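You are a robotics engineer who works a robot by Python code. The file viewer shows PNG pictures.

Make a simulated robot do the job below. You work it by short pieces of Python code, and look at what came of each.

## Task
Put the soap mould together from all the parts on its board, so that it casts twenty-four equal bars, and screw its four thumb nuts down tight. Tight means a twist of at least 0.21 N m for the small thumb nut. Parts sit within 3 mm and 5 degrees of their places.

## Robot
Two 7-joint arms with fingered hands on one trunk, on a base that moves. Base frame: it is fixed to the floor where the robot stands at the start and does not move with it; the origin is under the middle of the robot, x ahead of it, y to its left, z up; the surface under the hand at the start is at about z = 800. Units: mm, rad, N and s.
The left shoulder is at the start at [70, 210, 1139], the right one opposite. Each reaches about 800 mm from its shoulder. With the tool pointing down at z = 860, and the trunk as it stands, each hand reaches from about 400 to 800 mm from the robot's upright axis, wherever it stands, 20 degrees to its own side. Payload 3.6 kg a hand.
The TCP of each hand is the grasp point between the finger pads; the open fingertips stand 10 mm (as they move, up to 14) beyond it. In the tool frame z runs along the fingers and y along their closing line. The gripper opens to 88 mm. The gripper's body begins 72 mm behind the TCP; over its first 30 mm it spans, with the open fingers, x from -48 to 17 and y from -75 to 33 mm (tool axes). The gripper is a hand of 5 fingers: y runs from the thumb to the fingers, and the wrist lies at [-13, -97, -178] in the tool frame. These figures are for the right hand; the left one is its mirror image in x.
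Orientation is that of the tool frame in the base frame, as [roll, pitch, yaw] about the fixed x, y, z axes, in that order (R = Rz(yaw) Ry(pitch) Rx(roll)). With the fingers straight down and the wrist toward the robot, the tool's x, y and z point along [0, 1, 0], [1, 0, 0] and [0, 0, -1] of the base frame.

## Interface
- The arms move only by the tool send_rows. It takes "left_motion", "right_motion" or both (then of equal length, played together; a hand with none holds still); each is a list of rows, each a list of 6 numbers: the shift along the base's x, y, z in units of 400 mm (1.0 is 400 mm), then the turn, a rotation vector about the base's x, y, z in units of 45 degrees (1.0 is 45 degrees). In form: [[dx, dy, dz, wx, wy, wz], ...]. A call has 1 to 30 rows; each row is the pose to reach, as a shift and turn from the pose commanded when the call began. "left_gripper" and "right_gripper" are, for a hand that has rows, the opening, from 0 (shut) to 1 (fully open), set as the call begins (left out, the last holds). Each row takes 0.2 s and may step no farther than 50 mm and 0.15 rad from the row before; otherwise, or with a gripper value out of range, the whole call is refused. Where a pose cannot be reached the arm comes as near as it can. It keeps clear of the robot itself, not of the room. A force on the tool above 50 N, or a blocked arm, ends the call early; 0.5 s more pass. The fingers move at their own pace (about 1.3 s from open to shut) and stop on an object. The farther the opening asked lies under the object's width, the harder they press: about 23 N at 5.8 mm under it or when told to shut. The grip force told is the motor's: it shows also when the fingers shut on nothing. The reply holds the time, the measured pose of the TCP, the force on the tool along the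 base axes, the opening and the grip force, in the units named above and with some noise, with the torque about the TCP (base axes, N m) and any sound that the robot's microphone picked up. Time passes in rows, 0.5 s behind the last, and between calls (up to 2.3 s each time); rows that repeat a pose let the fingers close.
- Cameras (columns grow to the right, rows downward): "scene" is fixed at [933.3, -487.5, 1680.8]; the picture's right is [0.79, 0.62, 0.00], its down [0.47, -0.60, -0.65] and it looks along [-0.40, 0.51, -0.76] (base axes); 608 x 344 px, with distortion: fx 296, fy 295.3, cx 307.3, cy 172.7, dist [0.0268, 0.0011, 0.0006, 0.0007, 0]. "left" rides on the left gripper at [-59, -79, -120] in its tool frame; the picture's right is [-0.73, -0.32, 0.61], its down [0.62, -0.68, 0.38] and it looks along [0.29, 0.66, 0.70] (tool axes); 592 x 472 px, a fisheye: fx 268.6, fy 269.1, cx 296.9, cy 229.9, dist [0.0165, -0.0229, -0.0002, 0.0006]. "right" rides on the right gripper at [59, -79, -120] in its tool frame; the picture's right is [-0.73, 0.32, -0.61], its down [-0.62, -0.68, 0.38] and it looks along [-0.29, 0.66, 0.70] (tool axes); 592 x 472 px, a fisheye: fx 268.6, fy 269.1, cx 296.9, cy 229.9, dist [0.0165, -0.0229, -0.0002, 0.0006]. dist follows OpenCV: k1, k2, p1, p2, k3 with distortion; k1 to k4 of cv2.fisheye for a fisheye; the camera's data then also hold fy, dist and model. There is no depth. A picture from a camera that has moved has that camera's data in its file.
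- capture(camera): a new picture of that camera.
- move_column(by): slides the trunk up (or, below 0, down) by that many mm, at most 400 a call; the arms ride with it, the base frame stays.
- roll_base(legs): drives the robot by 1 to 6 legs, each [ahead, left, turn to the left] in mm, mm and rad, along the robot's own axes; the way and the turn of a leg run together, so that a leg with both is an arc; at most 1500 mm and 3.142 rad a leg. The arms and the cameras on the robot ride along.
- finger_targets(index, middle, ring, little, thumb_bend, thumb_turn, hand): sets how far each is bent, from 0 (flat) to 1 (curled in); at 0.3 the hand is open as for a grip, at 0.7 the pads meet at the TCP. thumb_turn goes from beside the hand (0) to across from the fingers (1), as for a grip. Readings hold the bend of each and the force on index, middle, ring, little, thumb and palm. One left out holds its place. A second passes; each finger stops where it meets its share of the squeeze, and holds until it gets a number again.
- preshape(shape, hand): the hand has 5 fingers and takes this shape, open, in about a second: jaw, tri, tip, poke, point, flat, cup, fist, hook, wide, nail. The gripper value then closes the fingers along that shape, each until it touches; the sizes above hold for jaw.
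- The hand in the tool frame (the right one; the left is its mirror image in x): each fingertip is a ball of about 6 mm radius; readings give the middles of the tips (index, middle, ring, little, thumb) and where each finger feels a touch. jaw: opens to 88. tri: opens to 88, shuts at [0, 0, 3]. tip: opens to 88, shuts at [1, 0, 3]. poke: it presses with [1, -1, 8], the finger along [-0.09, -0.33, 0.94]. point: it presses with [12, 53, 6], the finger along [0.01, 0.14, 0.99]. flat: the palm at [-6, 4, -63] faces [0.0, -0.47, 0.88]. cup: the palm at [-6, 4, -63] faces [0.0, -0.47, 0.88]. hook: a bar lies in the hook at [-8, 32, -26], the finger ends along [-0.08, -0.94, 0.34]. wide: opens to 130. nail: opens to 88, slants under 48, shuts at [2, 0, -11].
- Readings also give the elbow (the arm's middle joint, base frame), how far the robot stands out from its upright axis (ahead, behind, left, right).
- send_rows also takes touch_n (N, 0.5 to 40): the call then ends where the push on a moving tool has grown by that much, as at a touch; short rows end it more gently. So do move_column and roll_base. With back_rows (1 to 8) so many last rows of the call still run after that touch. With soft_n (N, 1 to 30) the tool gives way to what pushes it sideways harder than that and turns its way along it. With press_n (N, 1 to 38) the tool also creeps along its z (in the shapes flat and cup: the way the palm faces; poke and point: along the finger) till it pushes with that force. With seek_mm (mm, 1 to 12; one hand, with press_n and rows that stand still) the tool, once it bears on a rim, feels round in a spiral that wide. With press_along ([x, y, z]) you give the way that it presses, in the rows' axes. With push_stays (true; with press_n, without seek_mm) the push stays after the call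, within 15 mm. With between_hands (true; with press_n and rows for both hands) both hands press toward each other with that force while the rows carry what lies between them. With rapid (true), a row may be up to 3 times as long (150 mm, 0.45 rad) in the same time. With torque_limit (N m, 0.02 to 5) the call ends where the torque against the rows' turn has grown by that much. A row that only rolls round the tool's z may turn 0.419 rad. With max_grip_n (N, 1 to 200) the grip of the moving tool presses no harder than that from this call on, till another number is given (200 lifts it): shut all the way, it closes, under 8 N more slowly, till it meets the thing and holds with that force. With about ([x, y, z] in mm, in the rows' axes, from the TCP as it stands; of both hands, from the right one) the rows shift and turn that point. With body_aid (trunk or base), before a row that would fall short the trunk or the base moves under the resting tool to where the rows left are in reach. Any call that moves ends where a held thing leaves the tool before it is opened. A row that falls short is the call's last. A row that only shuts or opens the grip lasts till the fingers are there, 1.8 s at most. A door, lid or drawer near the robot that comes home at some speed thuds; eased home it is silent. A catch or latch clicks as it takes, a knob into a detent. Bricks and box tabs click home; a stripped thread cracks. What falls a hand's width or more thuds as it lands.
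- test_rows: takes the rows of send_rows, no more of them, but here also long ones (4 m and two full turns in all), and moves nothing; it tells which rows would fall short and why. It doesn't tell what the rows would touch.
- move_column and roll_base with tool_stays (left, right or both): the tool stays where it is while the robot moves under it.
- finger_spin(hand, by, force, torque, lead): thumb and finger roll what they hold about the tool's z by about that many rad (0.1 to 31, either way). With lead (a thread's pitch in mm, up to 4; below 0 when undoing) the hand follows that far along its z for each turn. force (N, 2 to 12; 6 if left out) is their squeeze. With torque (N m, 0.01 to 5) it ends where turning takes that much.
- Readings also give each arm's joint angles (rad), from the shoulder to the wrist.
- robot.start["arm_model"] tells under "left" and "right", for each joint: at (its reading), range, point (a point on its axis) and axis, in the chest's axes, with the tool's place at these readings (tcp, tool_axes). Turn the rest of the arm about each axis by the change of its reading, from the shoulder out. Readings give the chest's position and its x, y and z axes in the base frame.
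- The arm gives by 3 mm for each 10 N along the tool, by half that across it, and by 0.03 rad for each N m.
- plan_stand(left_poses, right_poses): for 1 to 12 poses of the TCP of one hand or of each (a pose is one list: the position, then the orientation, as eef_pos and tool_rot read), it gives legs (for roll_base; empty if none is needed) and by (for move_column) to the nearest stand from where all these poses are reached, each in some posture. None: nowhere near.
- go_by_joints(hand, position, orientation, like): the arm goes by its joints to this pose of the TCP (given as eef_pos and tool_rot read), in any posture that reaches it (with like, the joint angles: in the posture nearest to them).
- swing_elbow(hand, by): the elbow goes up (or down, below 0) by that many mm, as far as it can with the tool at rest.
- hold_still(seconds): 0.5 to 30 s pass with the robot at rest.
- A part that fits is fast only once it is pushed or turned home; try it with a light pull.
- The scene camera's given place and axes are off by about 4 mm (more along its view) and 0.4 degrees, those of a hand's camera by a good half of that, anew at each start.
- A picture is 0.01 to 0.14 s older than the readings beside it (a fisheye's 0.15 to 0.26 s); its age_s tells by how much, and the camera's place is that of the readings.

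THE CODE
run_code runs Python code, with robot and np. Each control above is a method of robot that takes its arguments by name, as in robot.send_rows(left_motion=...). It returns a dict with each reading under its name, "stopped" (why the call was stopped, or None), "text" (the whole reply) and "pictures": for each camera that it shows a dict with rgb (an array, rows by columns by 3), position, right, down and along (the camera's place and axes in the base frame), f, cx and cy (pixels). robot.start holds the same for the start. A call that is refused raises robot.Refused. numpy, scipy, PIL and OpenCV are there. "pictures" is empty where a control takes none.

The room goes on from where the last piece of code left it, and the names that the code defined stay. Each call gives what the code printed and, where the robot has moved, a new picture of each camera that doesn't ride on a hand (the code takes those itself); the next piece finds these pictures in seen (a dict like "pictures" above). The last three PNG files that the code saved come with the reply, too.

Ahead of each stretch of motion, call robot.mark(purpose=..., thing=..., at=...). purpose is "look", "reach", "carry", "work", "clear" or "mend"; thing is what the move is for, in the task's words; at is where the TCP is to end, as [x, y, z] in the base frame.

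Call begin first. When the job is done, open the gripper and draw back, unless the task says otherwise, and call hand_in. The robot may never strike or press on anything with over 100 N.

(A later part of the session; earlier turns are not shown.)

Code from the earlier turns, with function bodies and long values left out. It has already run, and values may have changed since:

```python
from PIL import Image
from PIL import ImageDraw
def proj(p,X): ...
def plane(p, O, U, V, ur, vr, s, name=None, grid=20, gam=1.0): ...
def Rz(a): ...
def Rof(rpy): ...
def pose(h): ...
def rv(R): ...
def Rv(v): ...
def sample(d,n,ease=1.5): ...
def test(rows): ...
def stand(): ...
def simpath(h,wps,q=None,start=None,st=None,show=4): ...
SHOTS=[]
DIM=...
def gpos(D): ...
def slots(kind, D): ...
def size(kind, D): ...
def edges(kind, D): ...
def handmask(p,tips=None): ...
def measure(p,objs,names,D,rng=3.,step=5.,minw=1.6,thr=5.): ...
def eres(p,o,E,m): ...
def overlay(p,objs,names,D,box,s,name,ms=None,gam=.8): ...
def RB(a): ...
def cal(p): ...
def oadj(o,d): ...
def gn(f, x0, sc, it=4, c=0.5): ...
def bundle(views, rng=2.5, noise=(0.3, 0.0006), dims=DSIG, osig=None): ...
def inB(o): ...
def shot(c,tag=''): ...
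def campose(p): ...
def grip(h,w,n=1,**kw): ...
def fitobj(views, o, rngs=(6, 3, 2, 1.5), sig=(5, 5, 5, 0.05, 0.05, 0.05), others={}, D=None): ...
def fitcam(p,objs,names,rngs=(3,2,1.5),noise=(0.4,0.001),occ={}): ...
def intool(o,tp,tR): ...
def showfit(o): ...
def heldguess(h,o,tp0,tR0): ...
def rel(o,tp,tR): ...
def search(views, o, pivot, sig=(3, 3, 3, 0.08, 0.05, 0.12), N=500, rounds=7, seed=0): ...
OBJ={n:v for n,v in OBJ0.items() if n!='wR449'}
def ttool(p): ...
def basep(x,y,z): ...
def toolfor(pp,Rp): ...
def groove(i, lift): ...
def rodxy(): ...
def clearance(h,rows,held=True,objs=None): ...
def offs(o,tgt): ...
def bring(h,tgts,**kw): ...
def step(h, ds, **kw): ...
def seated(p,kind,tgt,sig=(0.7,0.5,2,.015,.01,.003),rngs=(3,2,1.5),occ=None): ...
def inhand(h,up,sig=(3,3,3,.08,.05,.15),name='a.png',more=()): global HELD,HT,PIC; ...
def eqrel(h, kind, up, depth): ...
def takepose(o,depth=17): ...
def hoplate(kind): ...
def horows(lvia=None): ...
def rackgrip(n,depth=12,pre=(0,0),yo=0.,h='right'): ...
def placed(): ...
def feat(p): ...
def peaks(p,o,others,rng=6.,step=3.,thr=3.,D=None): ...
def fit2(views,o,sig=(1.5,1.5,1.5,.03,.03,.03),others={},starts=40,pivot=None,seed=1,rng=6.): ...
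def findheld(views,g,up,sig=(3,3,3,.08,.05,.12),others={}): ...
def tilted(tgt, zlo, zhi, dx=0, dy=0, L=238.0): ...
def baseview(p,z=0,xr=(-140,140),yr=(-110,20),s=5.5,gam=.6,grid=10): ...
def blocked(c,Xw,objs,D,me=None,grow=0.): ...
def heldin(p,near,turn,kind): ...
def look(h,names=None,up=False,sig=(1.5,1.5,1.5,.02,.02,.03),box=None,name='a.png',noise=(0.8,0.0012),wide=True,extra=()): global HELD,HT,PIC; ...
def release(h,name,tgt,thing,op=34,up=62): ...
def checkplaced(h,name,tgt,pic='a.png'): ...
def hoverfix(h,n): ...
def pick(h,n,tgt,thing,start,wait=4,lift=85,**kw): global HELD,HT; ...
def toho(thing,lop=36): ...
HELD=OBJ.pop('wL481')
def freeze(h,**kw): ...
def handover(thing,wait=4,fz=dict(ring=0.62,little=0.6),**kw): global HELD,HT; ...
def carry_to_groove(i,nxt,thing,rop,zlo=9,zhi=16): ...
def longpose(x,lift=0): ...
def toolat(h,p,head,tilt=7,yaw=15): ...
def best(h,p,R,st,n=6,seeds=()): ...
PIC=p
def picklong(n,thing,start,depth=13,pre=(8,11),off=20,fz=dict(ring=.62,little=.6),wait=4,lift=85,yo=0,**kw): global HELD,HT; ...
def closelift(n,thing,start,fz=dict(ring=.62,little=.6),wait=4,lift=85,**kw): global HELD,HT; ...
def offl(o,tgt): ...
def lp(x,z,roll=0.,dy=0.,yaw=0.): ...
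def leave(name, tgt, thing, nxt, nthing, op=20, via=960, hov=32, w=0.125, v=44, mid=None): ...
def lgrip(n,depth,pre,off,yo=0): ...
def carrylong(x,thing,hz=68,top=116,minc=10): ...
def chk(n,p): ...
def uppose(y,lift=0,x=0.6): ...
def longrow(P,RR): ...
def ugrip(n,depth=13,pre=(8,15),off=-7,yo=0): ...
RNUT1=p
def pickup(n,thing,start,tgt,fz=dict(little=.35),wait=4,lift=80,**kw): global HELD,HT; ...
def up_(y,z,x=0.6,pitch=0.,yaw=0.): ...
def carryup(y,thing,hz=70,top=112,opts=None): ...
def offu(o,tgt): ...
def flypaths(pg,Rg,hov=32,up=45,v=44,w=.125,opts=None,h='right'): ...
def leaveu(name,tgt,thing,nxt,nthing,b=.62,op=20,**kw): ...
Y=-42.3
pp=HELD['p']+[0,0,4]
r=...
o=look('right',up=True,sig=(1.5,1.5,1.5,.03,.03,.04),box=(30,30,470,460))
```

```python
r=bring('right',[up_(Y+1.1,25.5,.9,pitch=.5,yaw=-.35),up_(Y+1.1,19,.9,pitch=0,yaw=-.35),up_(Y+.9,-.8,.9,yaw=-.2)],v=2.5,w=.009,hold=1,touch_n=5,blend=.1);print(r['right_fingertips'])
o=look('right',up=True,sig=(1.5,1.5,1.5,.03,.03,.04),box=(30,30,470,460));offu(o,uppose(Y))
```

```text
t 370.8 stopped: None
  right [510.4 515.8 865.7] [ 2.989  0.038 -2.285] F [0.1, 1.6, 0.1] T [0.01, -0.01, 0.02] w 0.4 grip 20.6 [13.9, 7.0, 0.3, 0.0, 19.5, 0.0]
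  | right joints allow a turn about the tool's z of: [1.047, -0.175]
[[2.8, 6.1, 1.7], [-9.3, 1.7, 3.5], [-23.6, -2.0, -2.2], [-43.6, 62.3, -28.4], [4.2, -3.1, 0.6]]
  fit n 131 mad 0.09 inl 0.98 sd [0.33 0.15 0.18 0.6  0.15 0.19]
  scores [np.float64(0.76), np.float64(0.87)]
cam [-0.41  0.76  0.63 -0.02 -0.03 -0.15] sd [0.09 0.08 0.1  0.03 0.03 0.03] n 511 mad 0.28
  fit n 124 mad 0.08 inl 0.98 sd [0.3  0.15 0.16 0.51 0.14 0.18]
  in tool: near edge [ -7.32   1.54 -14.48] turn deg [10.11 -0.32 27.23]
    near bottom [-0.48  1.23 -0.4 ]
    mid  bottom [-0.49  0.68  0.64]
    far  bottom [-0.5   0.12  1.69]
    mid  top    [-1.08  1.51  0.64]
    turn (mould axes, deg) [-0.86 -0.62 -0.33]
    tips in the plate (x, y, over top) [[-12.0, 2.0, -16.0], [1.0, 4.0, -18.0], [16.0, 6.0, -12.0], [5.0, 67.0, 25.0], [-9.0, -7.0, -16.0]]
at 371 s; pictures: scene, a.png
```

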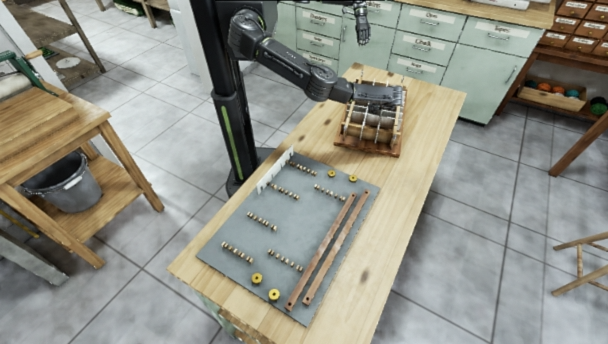

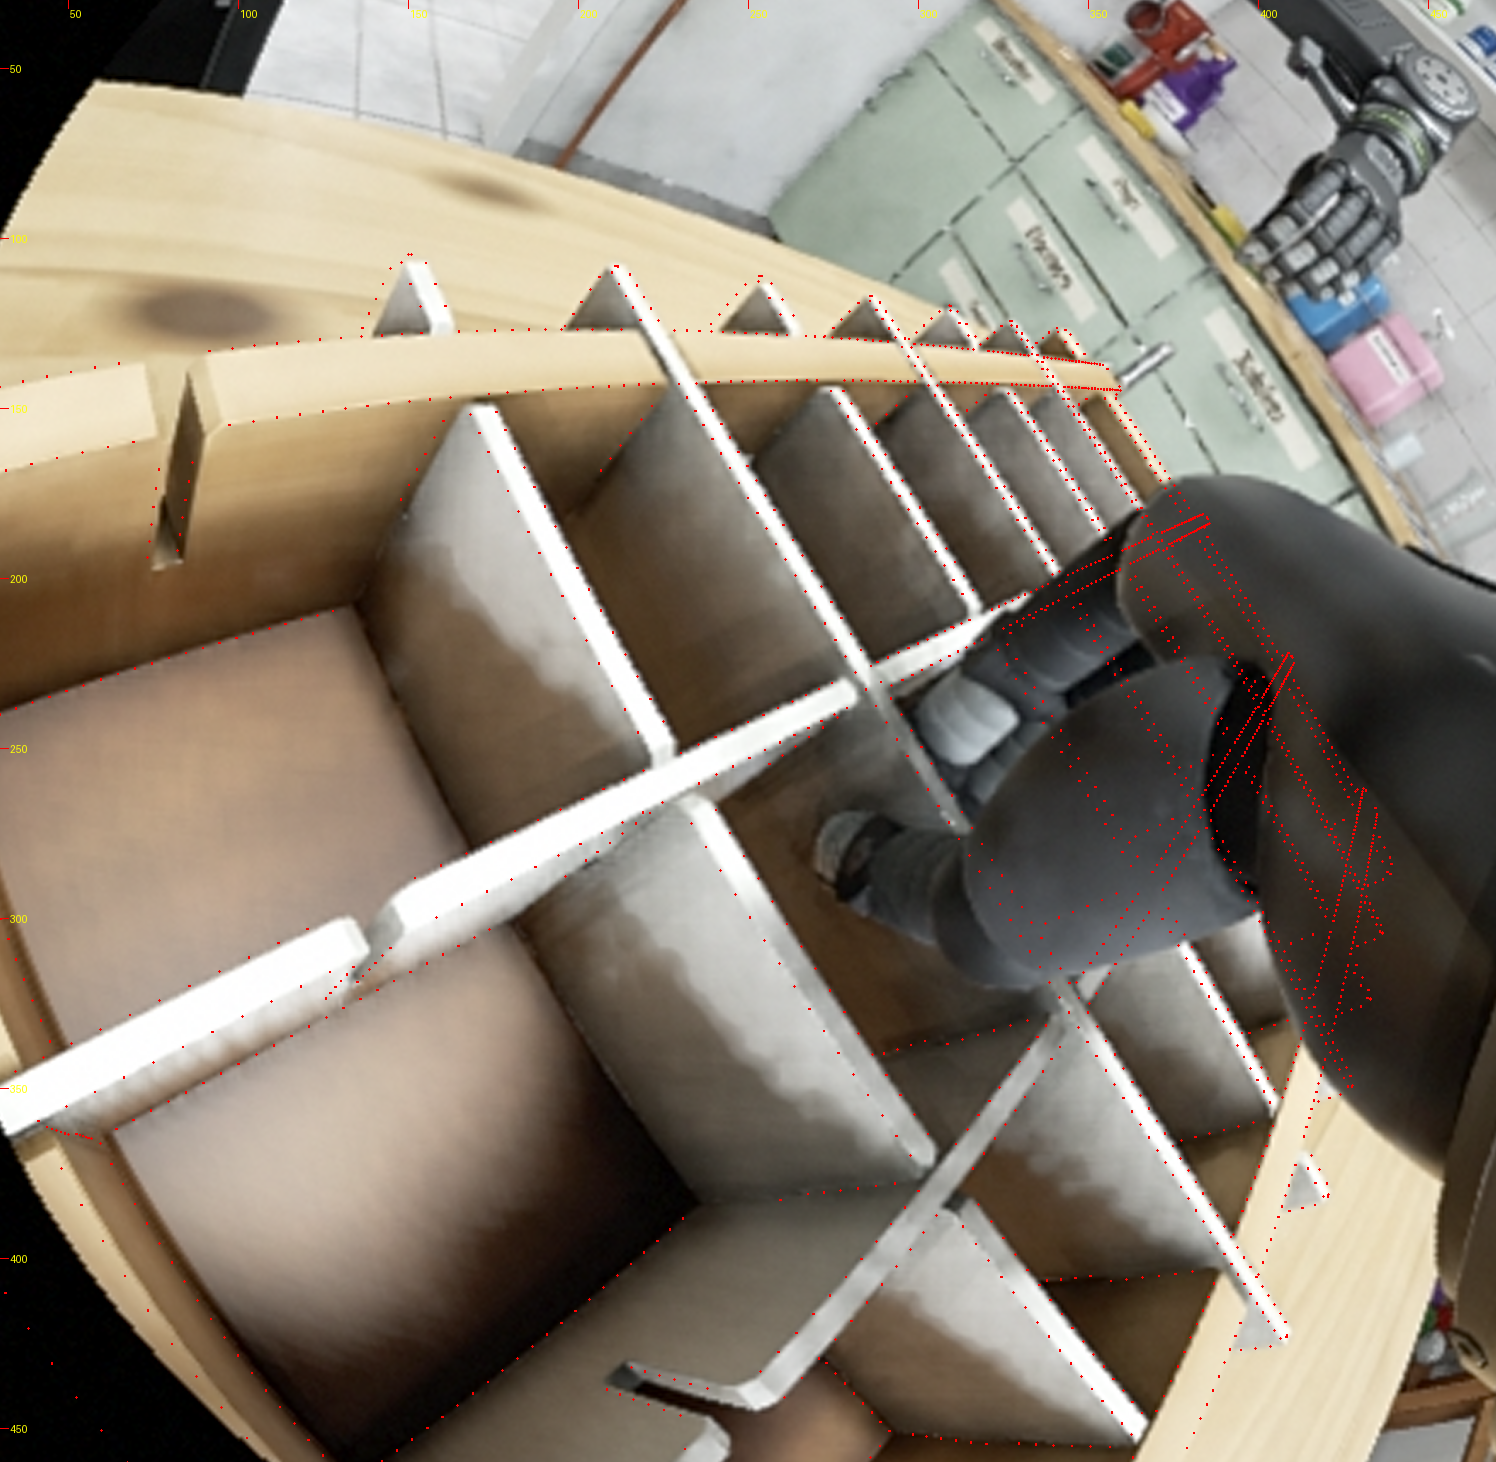

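```python
o=chk('uL384',RNUT1)
p,R=pose('right')
NX=ugrip('uL384',pre=(8,16));pg,Rg=NX;print(pg)
pU,RU=toolat('right',basep(-7,-126,46),112.2,8,18)
def chain(wps,h='right'):
    p,R=pose(h);rows=[[float(x) for x in np.r_[(P-p)/400,rv(RR@R.T)/(np.pi/4)]] for P,RR in wps]
    return robot.test_rows(**{h+'_motion':rows})['text'].split(h+' fingertips')[0].strip()[:260]
for f,g,dx,z in [(.2,.15,0,965),(.35,.35,60,965),(.5,.5,100,965),(.5,.8,100,965),(.7,.8,120,950),(.8,.9,130,940),(.5,.9,40,940)]:
    m=p+(pg-p)*f+[dx,0,0];m[2]=z;m2=pg+(m-pg)*.12;m2[2]=pg[2]+70
    print(f,g,dx,z,chain([(p+[0,0,60],R),(m,Rv(rv(Rg@R.T)*g)@R),(m2,Rg),(pg+[0,0,30],Rg),(pg,Rg),(pg+[0,0,40],Rg),(pg+[60,0,70],Rg),(pg+[130,150,120],Rz(30)@Rg),(pU+[0,0,110],RU),(pU,RU)]))
```

```text
fit n 37 mad 0.13 inl 0.89 sd [0.2  0.11 0.3  1.46 0.11 0.15]
uL384 shift [-0.31 -0.24  0.  ] [-1.55  0.01  0.12]
[383.6   35.94 850.11]
0.2 0.15 0 965 every row is in reach
0.35 0.35 60 965 every row is in reach
0.5 0.5 100 965 every row is in reach
0.5 0.8 100 965 every row is in reach
0.7 0.8 120 950 every row is in reach
0.8 0.9 130 940 every row is in reach
0.5 0.9 40 940 right hand would fall short: row 9, 10 (row 9: joint 1, 2 at its end (1 is at the shoulder); short by 4.0 mm and 0.017 rad; another posture of the arm reaches the last pose; with body_aid the robot looks for a place from which the rows are in reach)
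at 371 s; pictures: scene
```

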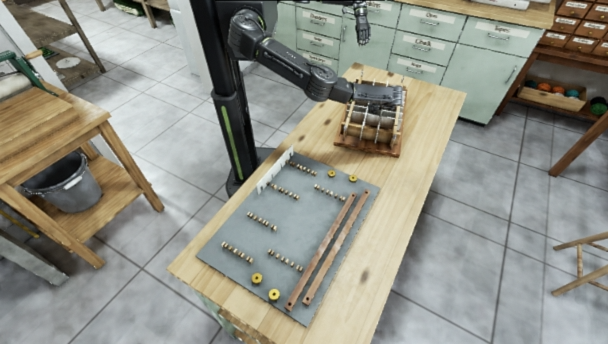

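```python
if leaveu('Um42',uppose(Y),'upper cross divider',NX,'upper cross divider',opts=[(.35,.35,60,965),(.2,.15,0,965),(.5,.5,100,965),(.7,.8,120,950)]):
    p=hoverfix('right','uL384');print(ttool(p)[0]-NX[0])
    o=chk('uL384',p)
    overlay(cal(p),OBJ,[k for k in OBJ if OBJ[k].get('rack')],DIM,(20,20,460,470),3,'a.png')
```

```text
21 every row is in reach
t 372.2 stopped: None
  right [510.7 515.4 865.8] [ 2.989  0.037 -2.288] F [1.8, 0.5, 0.2] T [0.03, 0.04, -0.02] w 14.5 grip 0.4 [1.4, 0.1, 0.0, 0.1, 0.0, 0.1]
  tips [[5.7, 13.3, 3.1], [-9.0, 15.7, 3.6], [-22.8, 14.3, 1.3], [-43.6, 62.3, -28.4], [-3.9, -14.9, 1.7]] [0.63, 0.62, 0.62, 0.03, 0.62, 1.0]
t 377.8 stopped: None
  right [383.9  37.9 882.5] [3.002 0.023 1.993] F [0.2, -0.1, 0.7] T [-0.02, -0.02, -0.01] w 21.0 grip 0.0 [0.0, 0.0, 0.0, 0.0, 0.0, 0.0]
  | right joints allow a turn about the tool's z of: [0.873, -4.712]
[[5.0, 15.5, 3.2], [-9.0, 15.3, 3.1], [-23.1, 16.3, 1.0], [-36.7, 18.5, -10.5], [0.8, -17.2, 2.0]] [1.485, 2.47, -2.253, 2.302, 0.679, -0.232, 0.45]
cam [-0.24  1.53 -1.43 -0.08  0.    0.09] sd [0.27 0.29 0.29 0.08 0.08 0.04] n 173 mad 0.12
[-0.53  1.   31.48]
  fit n 275 mad 0.13 inl 0.86 sd [0.07 0.08 0.12 0.11 0.08 0.06]
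uL384 shift [-0.01 -0.02  0.04] [-0.01  0.01  0.04]
at 378 s; pictures: scene, a.png
```

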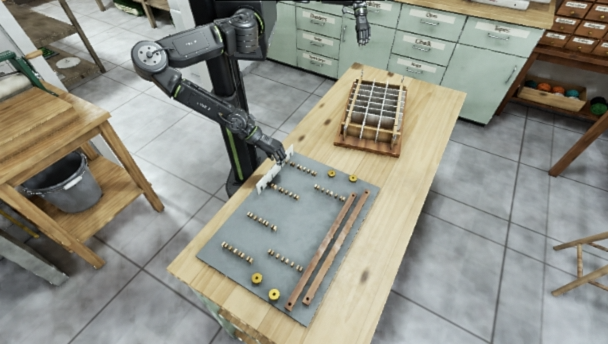

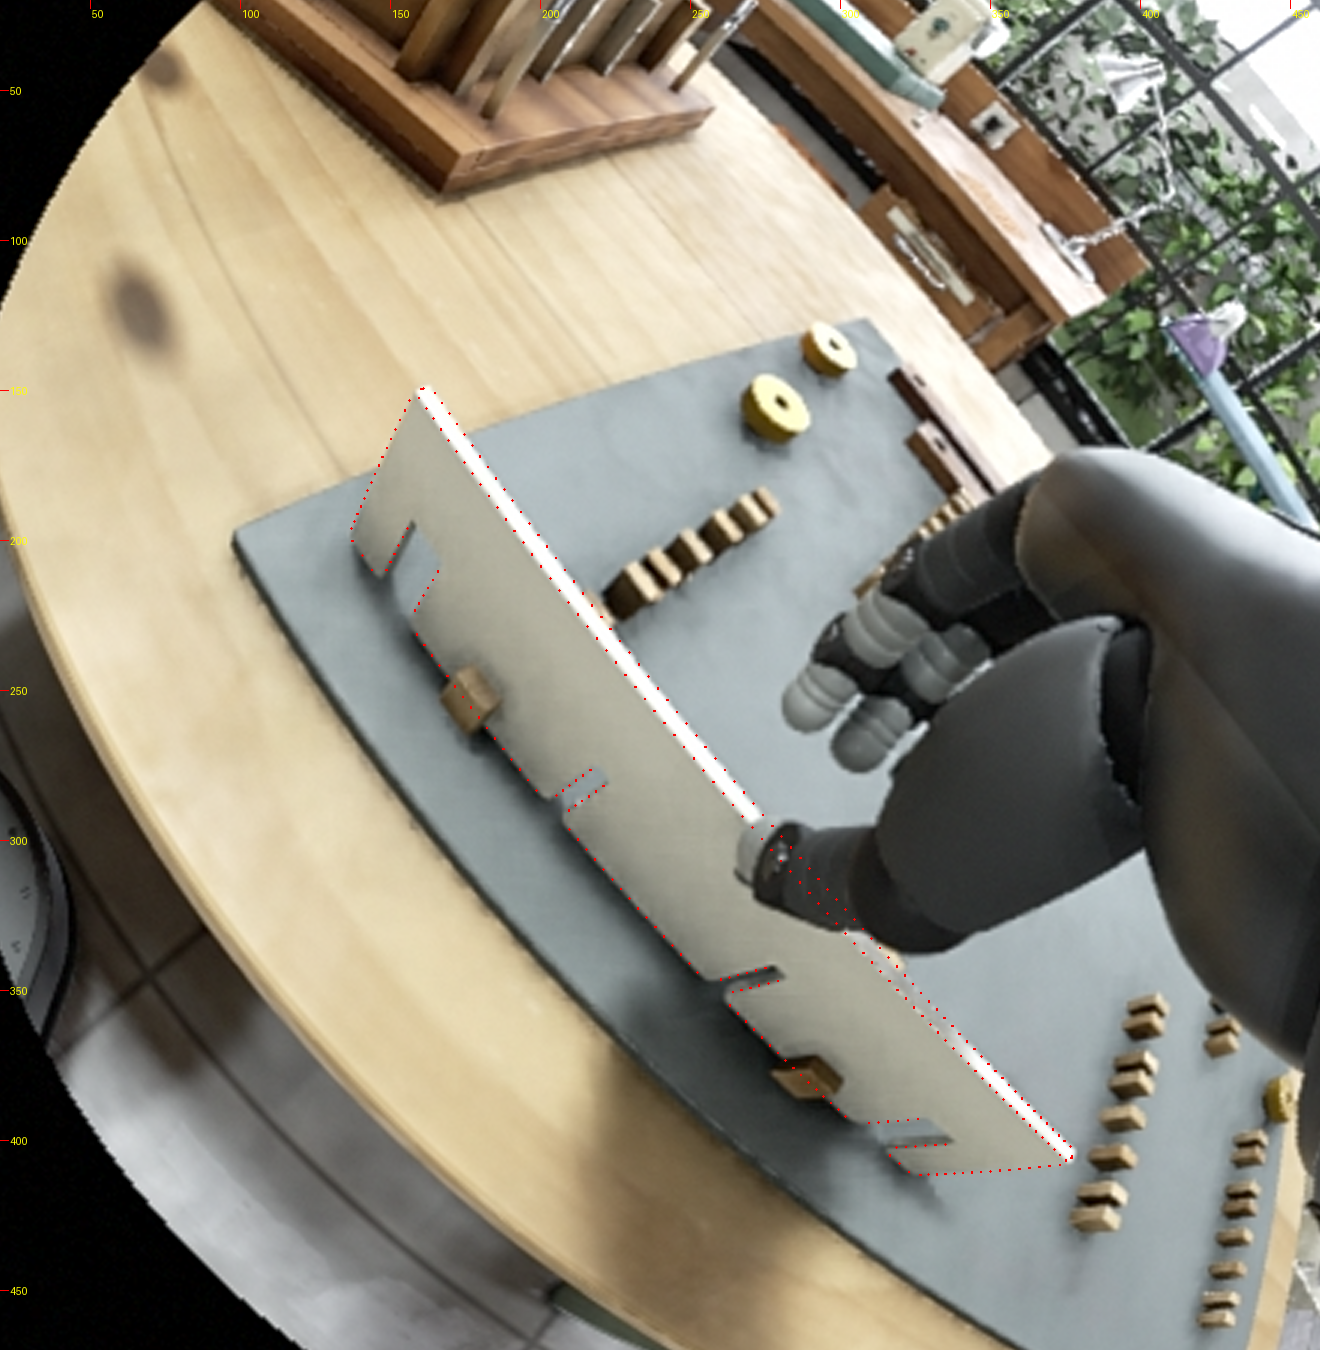

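```python
RNUT3=p
Y=-125.8
if pickup('uL384','upper cross divider',ttool(p),ugrip('uL384',pre=(8,17)),fz=dict(little=.1),lift=42):
    o=inhand('right',True,sig=(2,2,2,.08,.06,.1),name=None)
    if carryup(Y,'upper cross divider',hz=72,top=118,opts=[(.4,.3,100,985),(.35,.35,120,985),(.5,.3,130,990),(.3,.1,120,975),(.5,.5,120,995),(.3,.2,160,975)]):
        o=look('right',up=True,sig=(2,2,2,.05,.05,.1),box=(30,30,470,460));offu(o,uppose(Y))
```

```text
t 379.7 stopped: None
  right [384.7  35.8 850.7] [3.005 0.023 2.01 ] F [0.8, -0.2, -0.6] T [0.05, -0.03, 0.03] w 21.0 grip 0.1 [0.1, 0.1, 0.1, 0.0, 0.1, 0.0]
  | right joints allow a turn about the tool's z of: [0.175, -4.712]
t 381.8 stopped: None
  right [384.7  35.6 850.6] [3.005 0.023 2.01 ] F [-0.3, 0.3, -0.4] T [0.01, -0.01, 0.04] w 0.0 grip 22.6 [13.3, 5.2, 1.4, 0.0, 20.2, 0.0]
  | right joints allow a turn about the tool's z of: [0.175, -4.712]
  tips [[5.4, 5.3, 4.4], [-10.3, 1.7, 1.5], [-23.1, -1.3, 0.8], [-36.2, -0.7, -10.5], [2.3, -5.7, 0.9]]
t 383.1 stopped: None
  right [384.6  35.7 850.6] [3.003 0.023 2.011] F [-0.2, -0.1, 0.0] T [0.0, 0.02, 0.04] w 0.0 grip 20.6 [13.0, 5.0, 2.3, 0.0, 20.7, 0.0]
  tips [[5.4, 5.3, 4.4], [-11.4, 0.7, 1.8], [-22.7, -1.9, -0.3], [-36.5, 31.1, -9.2], [2.3, -5.7, 0.9]] [0.69, 0.71, 0.72, 0.47, 0.68, 1.0]
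t 384.4 stopped: None
  right [385.7  37.2 891.9] [3.003 0.023 2.009] F [0.0, -0.9, -0.5] T [-0.02, 0.0, 0.0] w 0.0 grip 20.9 [13.8, 4.8, 1.9, 0.0, 20.6, 0.0]
  | right joints allow a turn about the tool's z of: [0.175, -4.538]
[[3.8, 4.6, 3.7], [-11.4, 0.7, 1.8], [-22.7, -1.9, -0.3], [-35.3, 33.0, -10.7], [2.3, -5.7, 0.9]]
  fit n 261 mad 0.10 inl 0.90 sd [0.11 0.1  0.09 0.12 0.06 0.06]
  scores [np.float64(0.72), np.float64(0.7)]
  in tool: near edge [ -5.9    0.82 -13.77] turn deg [10.34 -0.49 19.53]
19 every row is in reach
clearance [30, 45, 61, 76, 83, 60, 47, 43, 39, 34, 30, 32, 39, 37, 31, 56, 55, 24, 14]
t 389.6 stopped: None
  right [540.8 439.8 937. ] [ 2.966  0.022 -2.417] F [-0.1, 0.2, -0.8] T [0.01, -0.01, 0.05] w 0.0 grip 20.9 [15.3, 4.3, 1.1, 0.0, 20.6, 0.1]
  | right joints allow a turn about the tool's z of: [1.047, -0.175]
[[4.1, 5.5, 4.0], [-11.2, 0.1, 2.3], [-22.5, -4.3, -1.3], [-36.5, 39.7, -11.8], [4.6, -5.8, 1.1]] [1.229, 0.787, -1.356, 1.147, 2.196, -1.326, -1.548]
  fit n 263 mad 0.12 inl 0.91 sd [0.09 0.1  0.09 0.11 0.06 0.06]
  scores [np.float64(0.78), np.float64(0.76)]
cam [-0.53  1.87 -0.28 -0.01  0.03  0.1 ] sd [0.19 0.17 0.1  0.03 0.04 0.04] n 632 mad 0.28
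  fit n 262 mad 0.11 inl 0.91 sd [0.09 0.1  0.09 0.11 0.06 0.06]
  in tool: near edge [ -5.13   0.3  -13.85] turn deg [ 9.42 -0.81 24.05]
    near bottom [-1.67  6.58 70.76]
    mid  bottom [-2.02 -1.62 70.22]
    far  bottom [-2.37 -9.82 69.68]
    mid  top    [-1.78 -2.47 70.22]
    turn (mould axes, deg) [ 0.87  0.28 -4.85]
    tips in the plate (x, y, over top) [[-11.0, 4.0, -17.0], [5.0, 5.0, -16.0], [17.0, 5.0, -13.0], [13.0, 49.0, 5.0], [-7.0, -7.0, -16.0]]
at 390 s; pictures: scene, a.png
```

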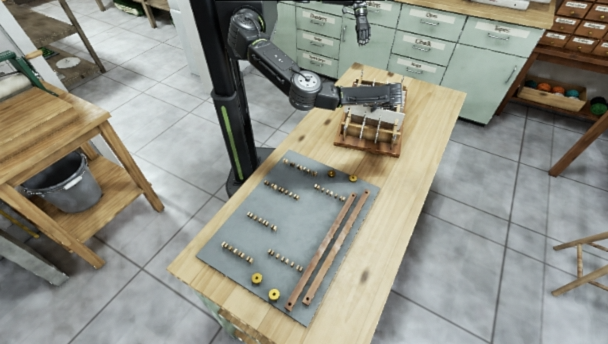

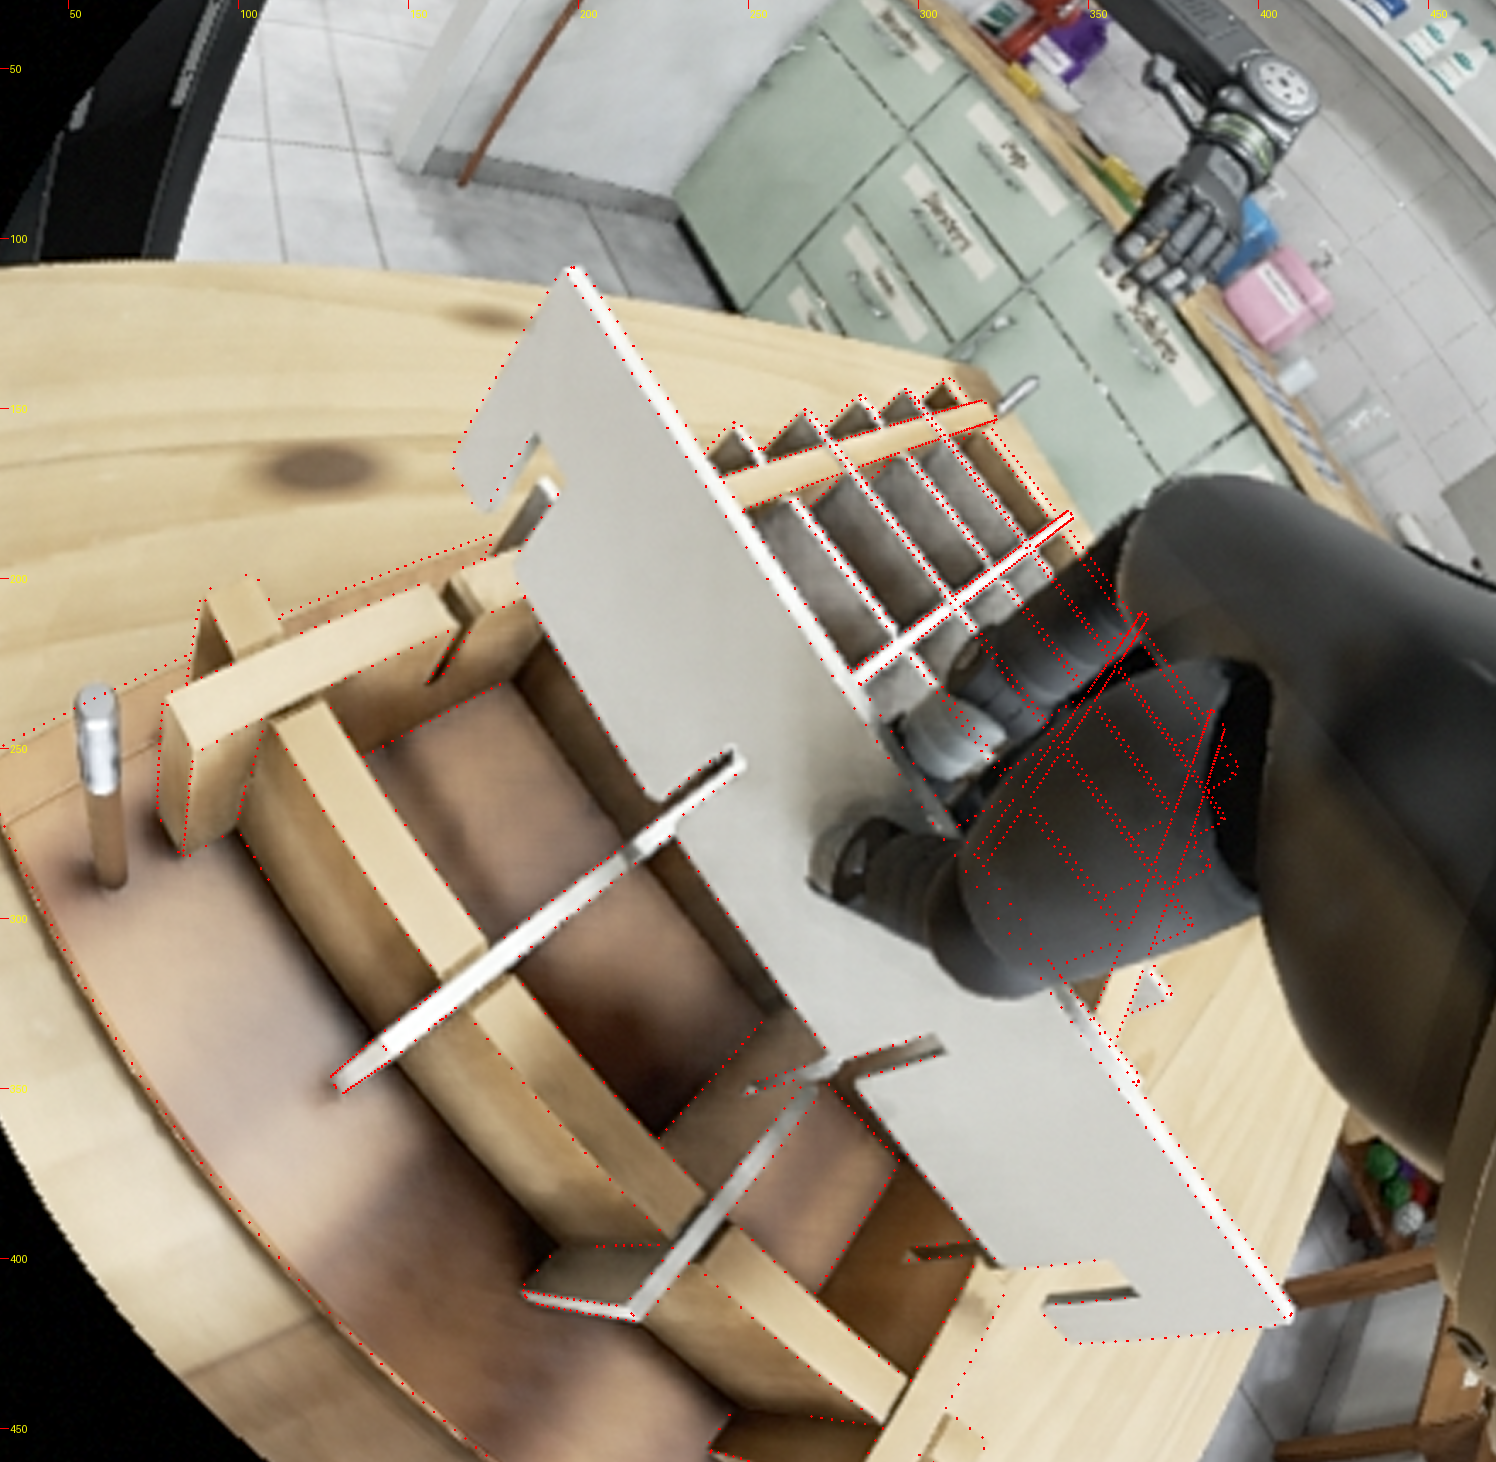

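```python
RROD5=PIC
robot.mark(purpose='carry',thing='upper cross divider',at=list(toolfor(*uppose(Y))[0]))
r=bring('right',[up_(Y+.2,61,.7,yaw=.7),up_(Y+.2,36,.7,yaw=1.0)],v=4,w=.02,touch_n=4,hold=1);print(r['right_fingertips'])
o=look('right',up=True,sig=(1.5,1.5,1.5,.03,.03,.06),box=(30,30,470,460));offu(o,uppose(Y))
```

```text
t 392.4 stopped: None
  right [544.8 440.7 903.7] [ 2.977  0.019 -2.311] F [0.1, -0.6, 0.2] T [-0.01, 0.05, -0.02] w 0.0 grip 20.3 [15.5, 4.0, 0.8, 0.1, 20.7, 0.0]
  | right joints allow a turn about the tool's z of: [1.047, 0.0]
[[4.1, 5.5, 4.0], [-11.2, 0.1, 2.3], [-22.5, -4.3, -1.3], [-36.5, 39.7, -11.8], [4.6, -5.8, 1.1]]
  fit n 237 mad 0.17 inl 0.92 sd [0.11 0.1  0.1  0.12 0.07 0.07]
  scores [np.float64(0.74), np.float64(0.75)]
cam [-0.11  0.81 -0.12 -0.08 -0.04  0.04] sd [0.14 0.13 0.08 0.03 0.04 0.04] n 598 mad 0.27
  fit n 233 mad 0.15 inl 0.92 sd [0.11 0.1  0.1  0.11 0.07 0.07]
  in tool: near edge [ -4.99   0.32 -13.88] turn deg [ 9.49 -0.5  25.18]
    near bottom [ 0.45 -1.31 38.09]
    mid  bottom [ 0.45 -0.97 37.27]
    far  bottom [ 0.44 -0.63 36.45]
    mid  top    [ 0.92 -0.84 37.27]
    turn (mould axes, deg) [-0.14  0.49  0.2 ]
    tips in the plate (x, y, over top) [[-11.0, 4.0, -17.0], [5.0, 5.0, -16.0], [17.0, 5.0, -13.0], [12.0, 49.0, 5.0], [-7.0, -7.0, -16.0]]
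at 392 s; pictures: scene, a.png
```

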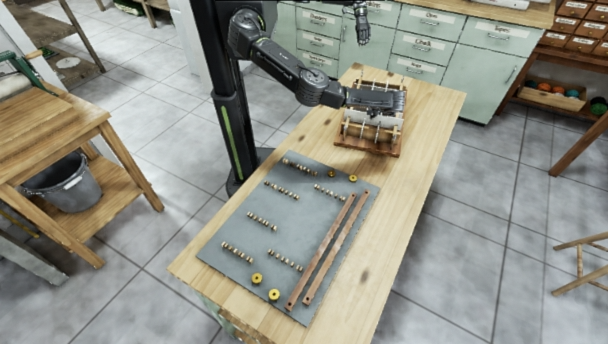

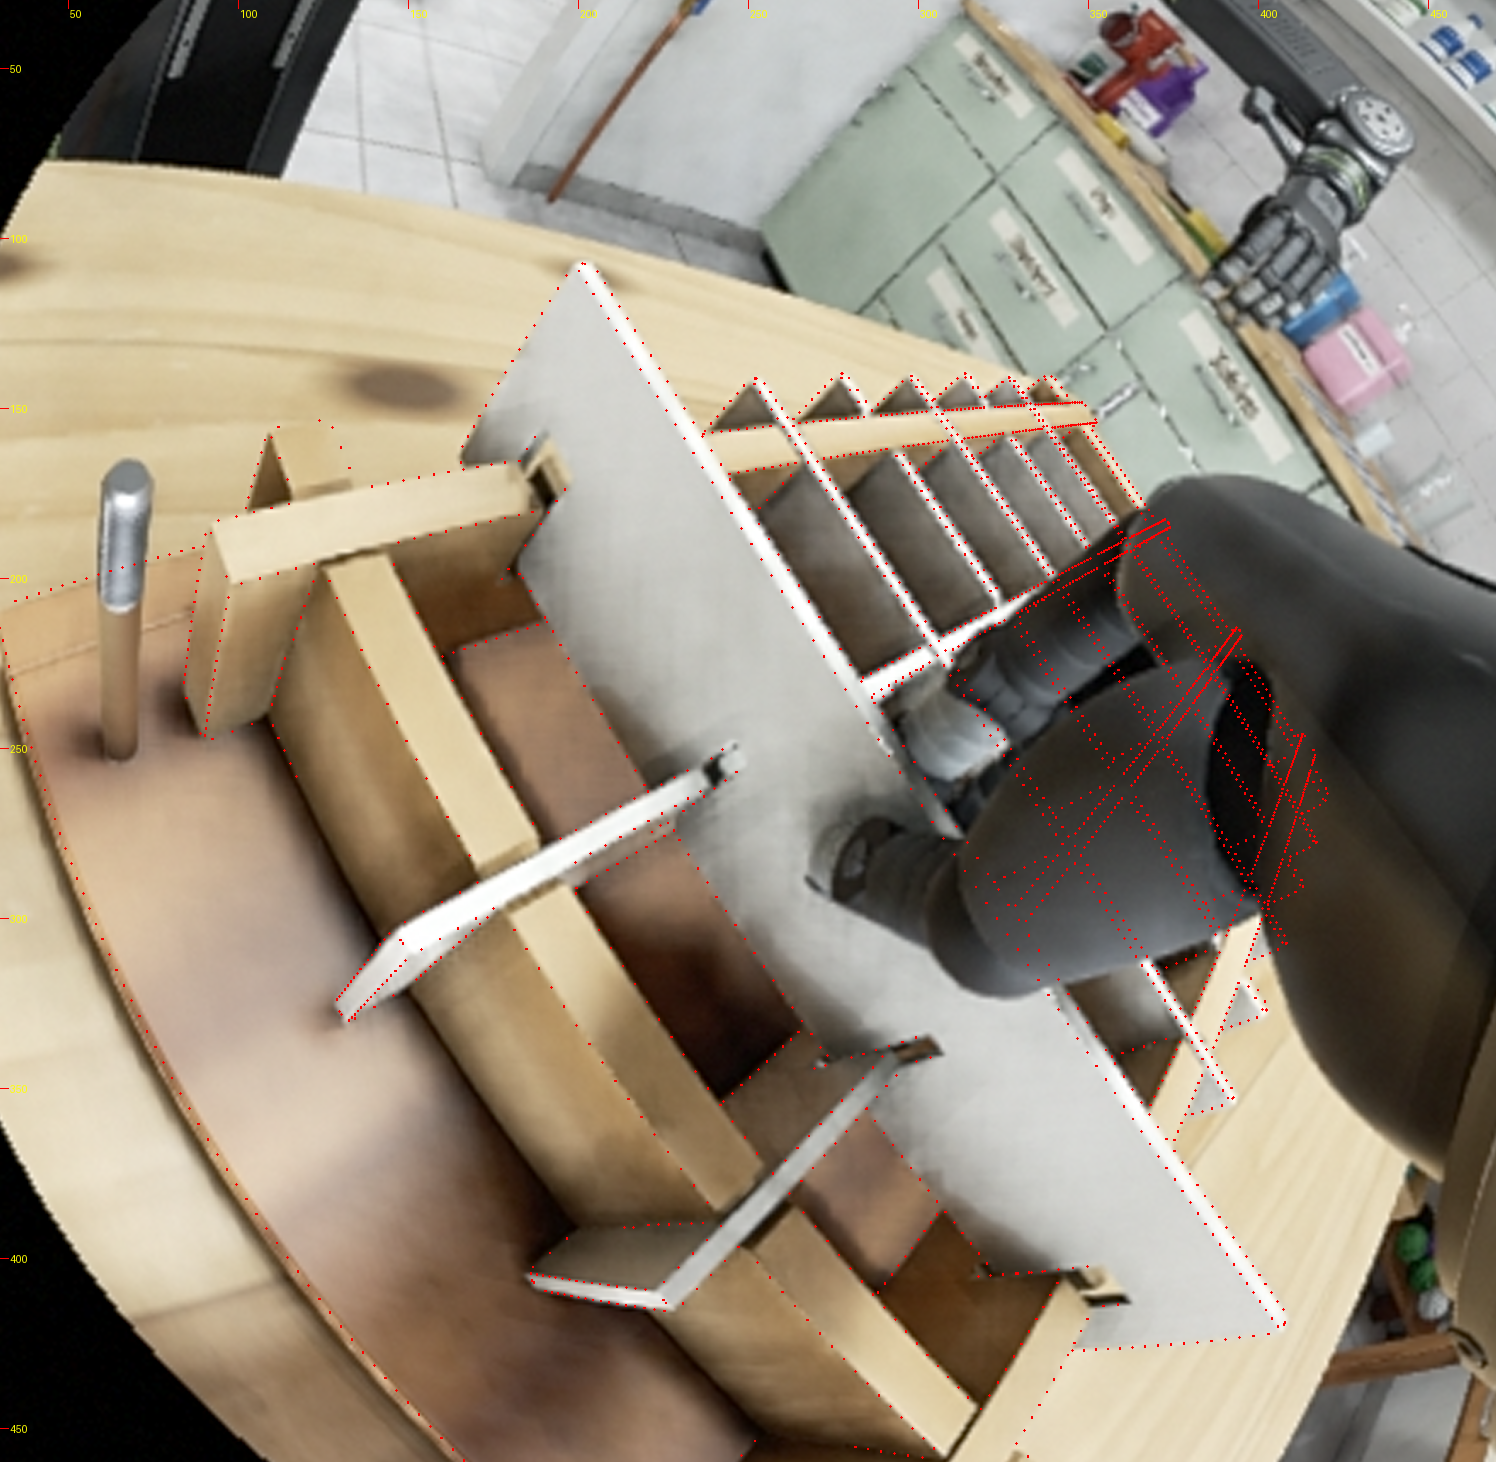

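```python
RROD6=PIC
r=bring('right',[up_(Y+.4,34,.9,yaw=0),up_(Y+.4,25,.9,yaw=.1),up_(Y+.4,-.5,.9,yaw=.1)],v=3,w=.011,hold=1,touch_n=5,blend=.1);print(r['right_fingertips'])
o=look('right',up=True,sig=(1.5,1.5,1.5,.03,.03,.04),box=(30,30,470,460));offu(o,uppose(Y))
```

```text
t 395.6 stopped: None
  right [544.9 442.2 866.2] [ 2.981  0.026 -2.31 ] F [0.2, -0.6, 1.4] T [-0.02, -0.01, 0.02] w 0.0 grip 20.4 [15.3, 4.3, 0.9, 0.1, 21.3, 0.0]
  | right joints allow a turn about the tool's z of: [1.047, -0.175]
[[4.1, 5.5, 4.0], [-11.2, 0.1, 2.3], [-22.5, -4.3, -1.3], [-36.5, 39.7, -11.8], [4.9, -5.3, 1.2]]
  fit n 136 mad 0.09 inl 0.94 sd [0.33 0.16 0.19 0.6  0.15 0.19]
  scores [np.float64(0.64), np.float64(0.8)]
cam [-1.45  1.31  1.68  0.1   0.03 -0.06] sd [0.13 0.13 0.1  0.04 0.04 0.04] n 479 mad 0.41
  fit n 127 mad 0.10 inl 0.94 sd [0.31 0.16 0.17 0.53 0.14 0.18]
  in tool: near edge [ -4.12   0.95 -13.68] turn deg [10.35 -0.75 25.84]
    near bottom [-1.32  1.17 -0.22]
    mid  bottom [-1.33  0.82  0.34]
    far  bottom [-1.33  0.46  0.9 ]
    mid  top    [-1.64  1.46  0.33]
    turn (mould axes, deg) [-0.67 -0.33 -0.21]
    tips in the plate (x, y, over top) [[-10.0, 3.0, -17.0], [6.0, 5.0, -16.0], [18.0, 5.0, -13.0], [12.0, 49.0, 6.0], [-6.0, -7.0, -16.0]]
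at 396 s; pictures: scene, a.png
```

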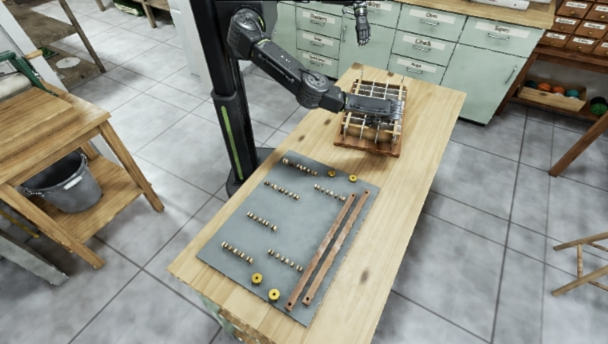

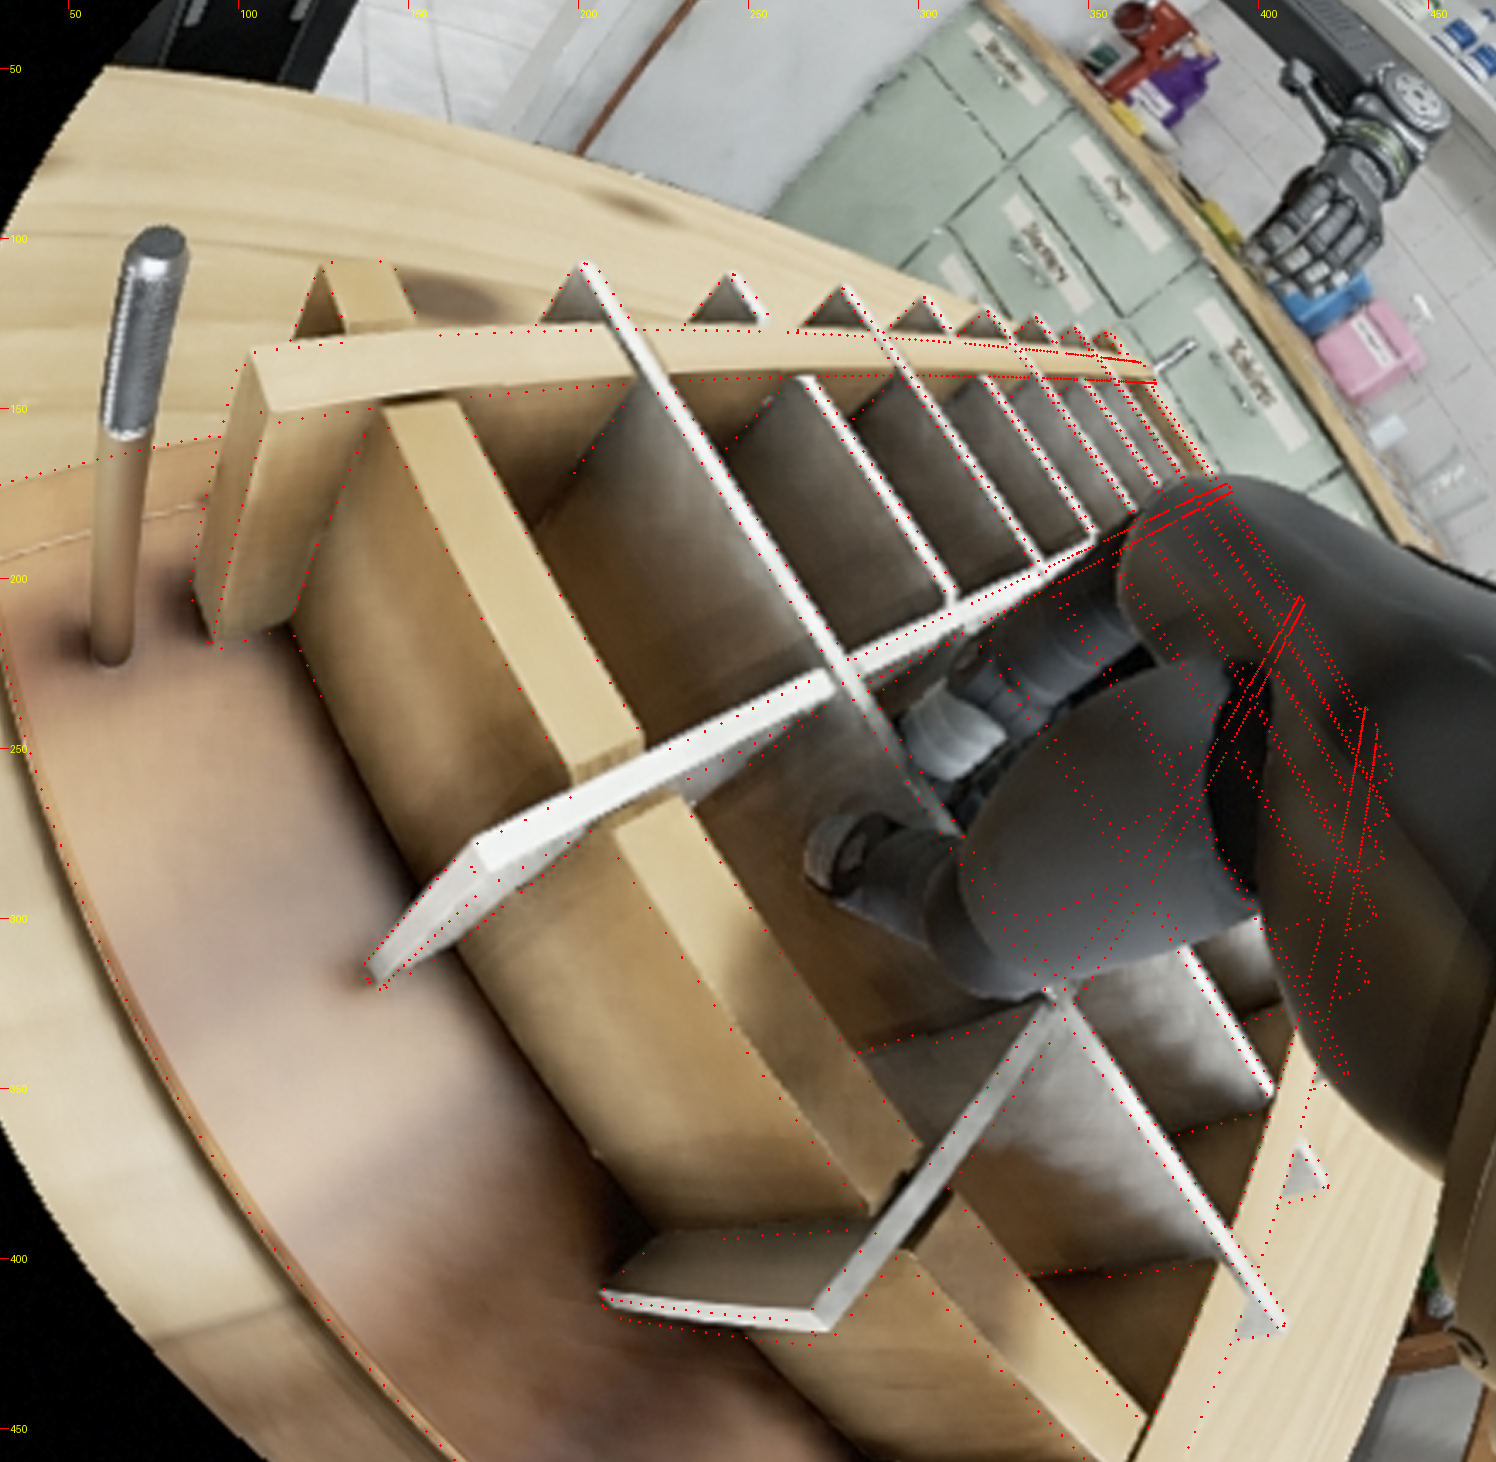

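```python
RROD7=PIC
RODN={'nr':(-97,-213.5),'nl':(-97,213.5),'fr':(97,-213.5),'fl':(97,213.5)}
def rodstrip(c,xy,s=5,zr=(40,92),ur=14):
    O=basep(xy[0],xy[1],0);d=O-c['position'];d[2]=0;d/=np.linalg.norm(d);U=np.array([d[1],-d[0],0])
    return plane(c,O,U,[0,0,1],(-ur,ur),zr,s,None,0,.8),U
cands={k:[] for k in RODN}
for i,p_ in enumerate(SHOTS):
    if p_['cam']=='scene' or 'dn' not in p_: continue
    c=cal(p_)
    for k,xy in RODN.items():
        X=basep(*xy,70);d=np.linalg.norm(X-c['position']);uv=proj(c,X)
        if d<330 and np.hypot(uv[0]-297,uv[1]-230)<285 and 5<uv[1]<467 and not (uv[0]>300 and 170<uv[1]<350 and p_['cam']=='right') and not (uv[0]<292 and 170<uv[1]<350 and p_['cam']=='left'): cands[k].append((d,i))
W=140;I=Image.new('RGB',(W*12,4*275));D=ImageDraw.Draw(I)
for j,k in enumerate(RODN):
    cs=sorted(cands[k]);print(k,len(cs),[(i,SHOTS[i]['cam'][0],int(d)) for d,i in cs[:24]])
    for m,(d,i) in enumerate(cs[:12]):
        im,U=rodstrip(cal(SHOTS[i]),RODN[k]);I.paste(im,(m*W,j*275));D.text((m*W+2,j*275+261),'%s %d %s %d'%(k,i,SHOTS[i]['cam'][0],d),fill=(255,255,0))
        D.line([m*W+70,j*275,m*W+70,j*275+8],fill=(255,0,0))
        for z in (50,60,70,80,90): D.line([m*W,j*275+(92-z)*5,m*W+8,j*275+(92-z)*5],fill=(255,0,0))
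I.save('a.png')
```

```text
nr 33 [(119, 'r', 109), (118, 'r', 138), (117, 'r', 158), (14, 'l', 167), (12, 'l', 174), (13, 'l', 175), (11, 'l', 180), (9, 'l', 191), (15, 'l', 204), (88, 'r', 255), (34, 'l', 259), (27, 'l', 262), (33, 'l', 264), (32, 'l', 264), (31, 'l', 264), (30, 'l', 264), (26, 'l', 265), (29, 'l', 266), (28, 'l', 266), (24, 'l', 267), (25, 'l', 267), (23, 'l', 267), (22, 'l', 267), (21, 'l', 271)]
nl 14 [(57, 'l', 130), (56, 'l', 140), (55, 'l', 144), (54, 'l', 151), (58, 'l', 178), (101, 'r', 218), (100, 'r', 234), (88, 'r', 244), (99, 'r', 250), (87, 'r', 262), (86, 'r', 279), (106, 'r', 298), (105, 'r', 311), (104, 'r', 319)]
fr 5 [(82, 'r', 253), (81, 'r', 271), (80, 'r', 293), (75, 'r', 302), (74, 'r', 318)]
fl 14 [(57, 'l', 163), (56, 'l', 170), (55, 'l', 172), (54, 'l', 181), (58, 'l', 203), (82, 'r', 246), (81, 'r', 266), (80, 'r', 275), (76, 'r', 285), (94, 'r', 290), (93, 'r', 297), (74, 'r', 299), (75, 'r', 301), (92, 'r', 315)]
at 396 s; pictures: a.png
```

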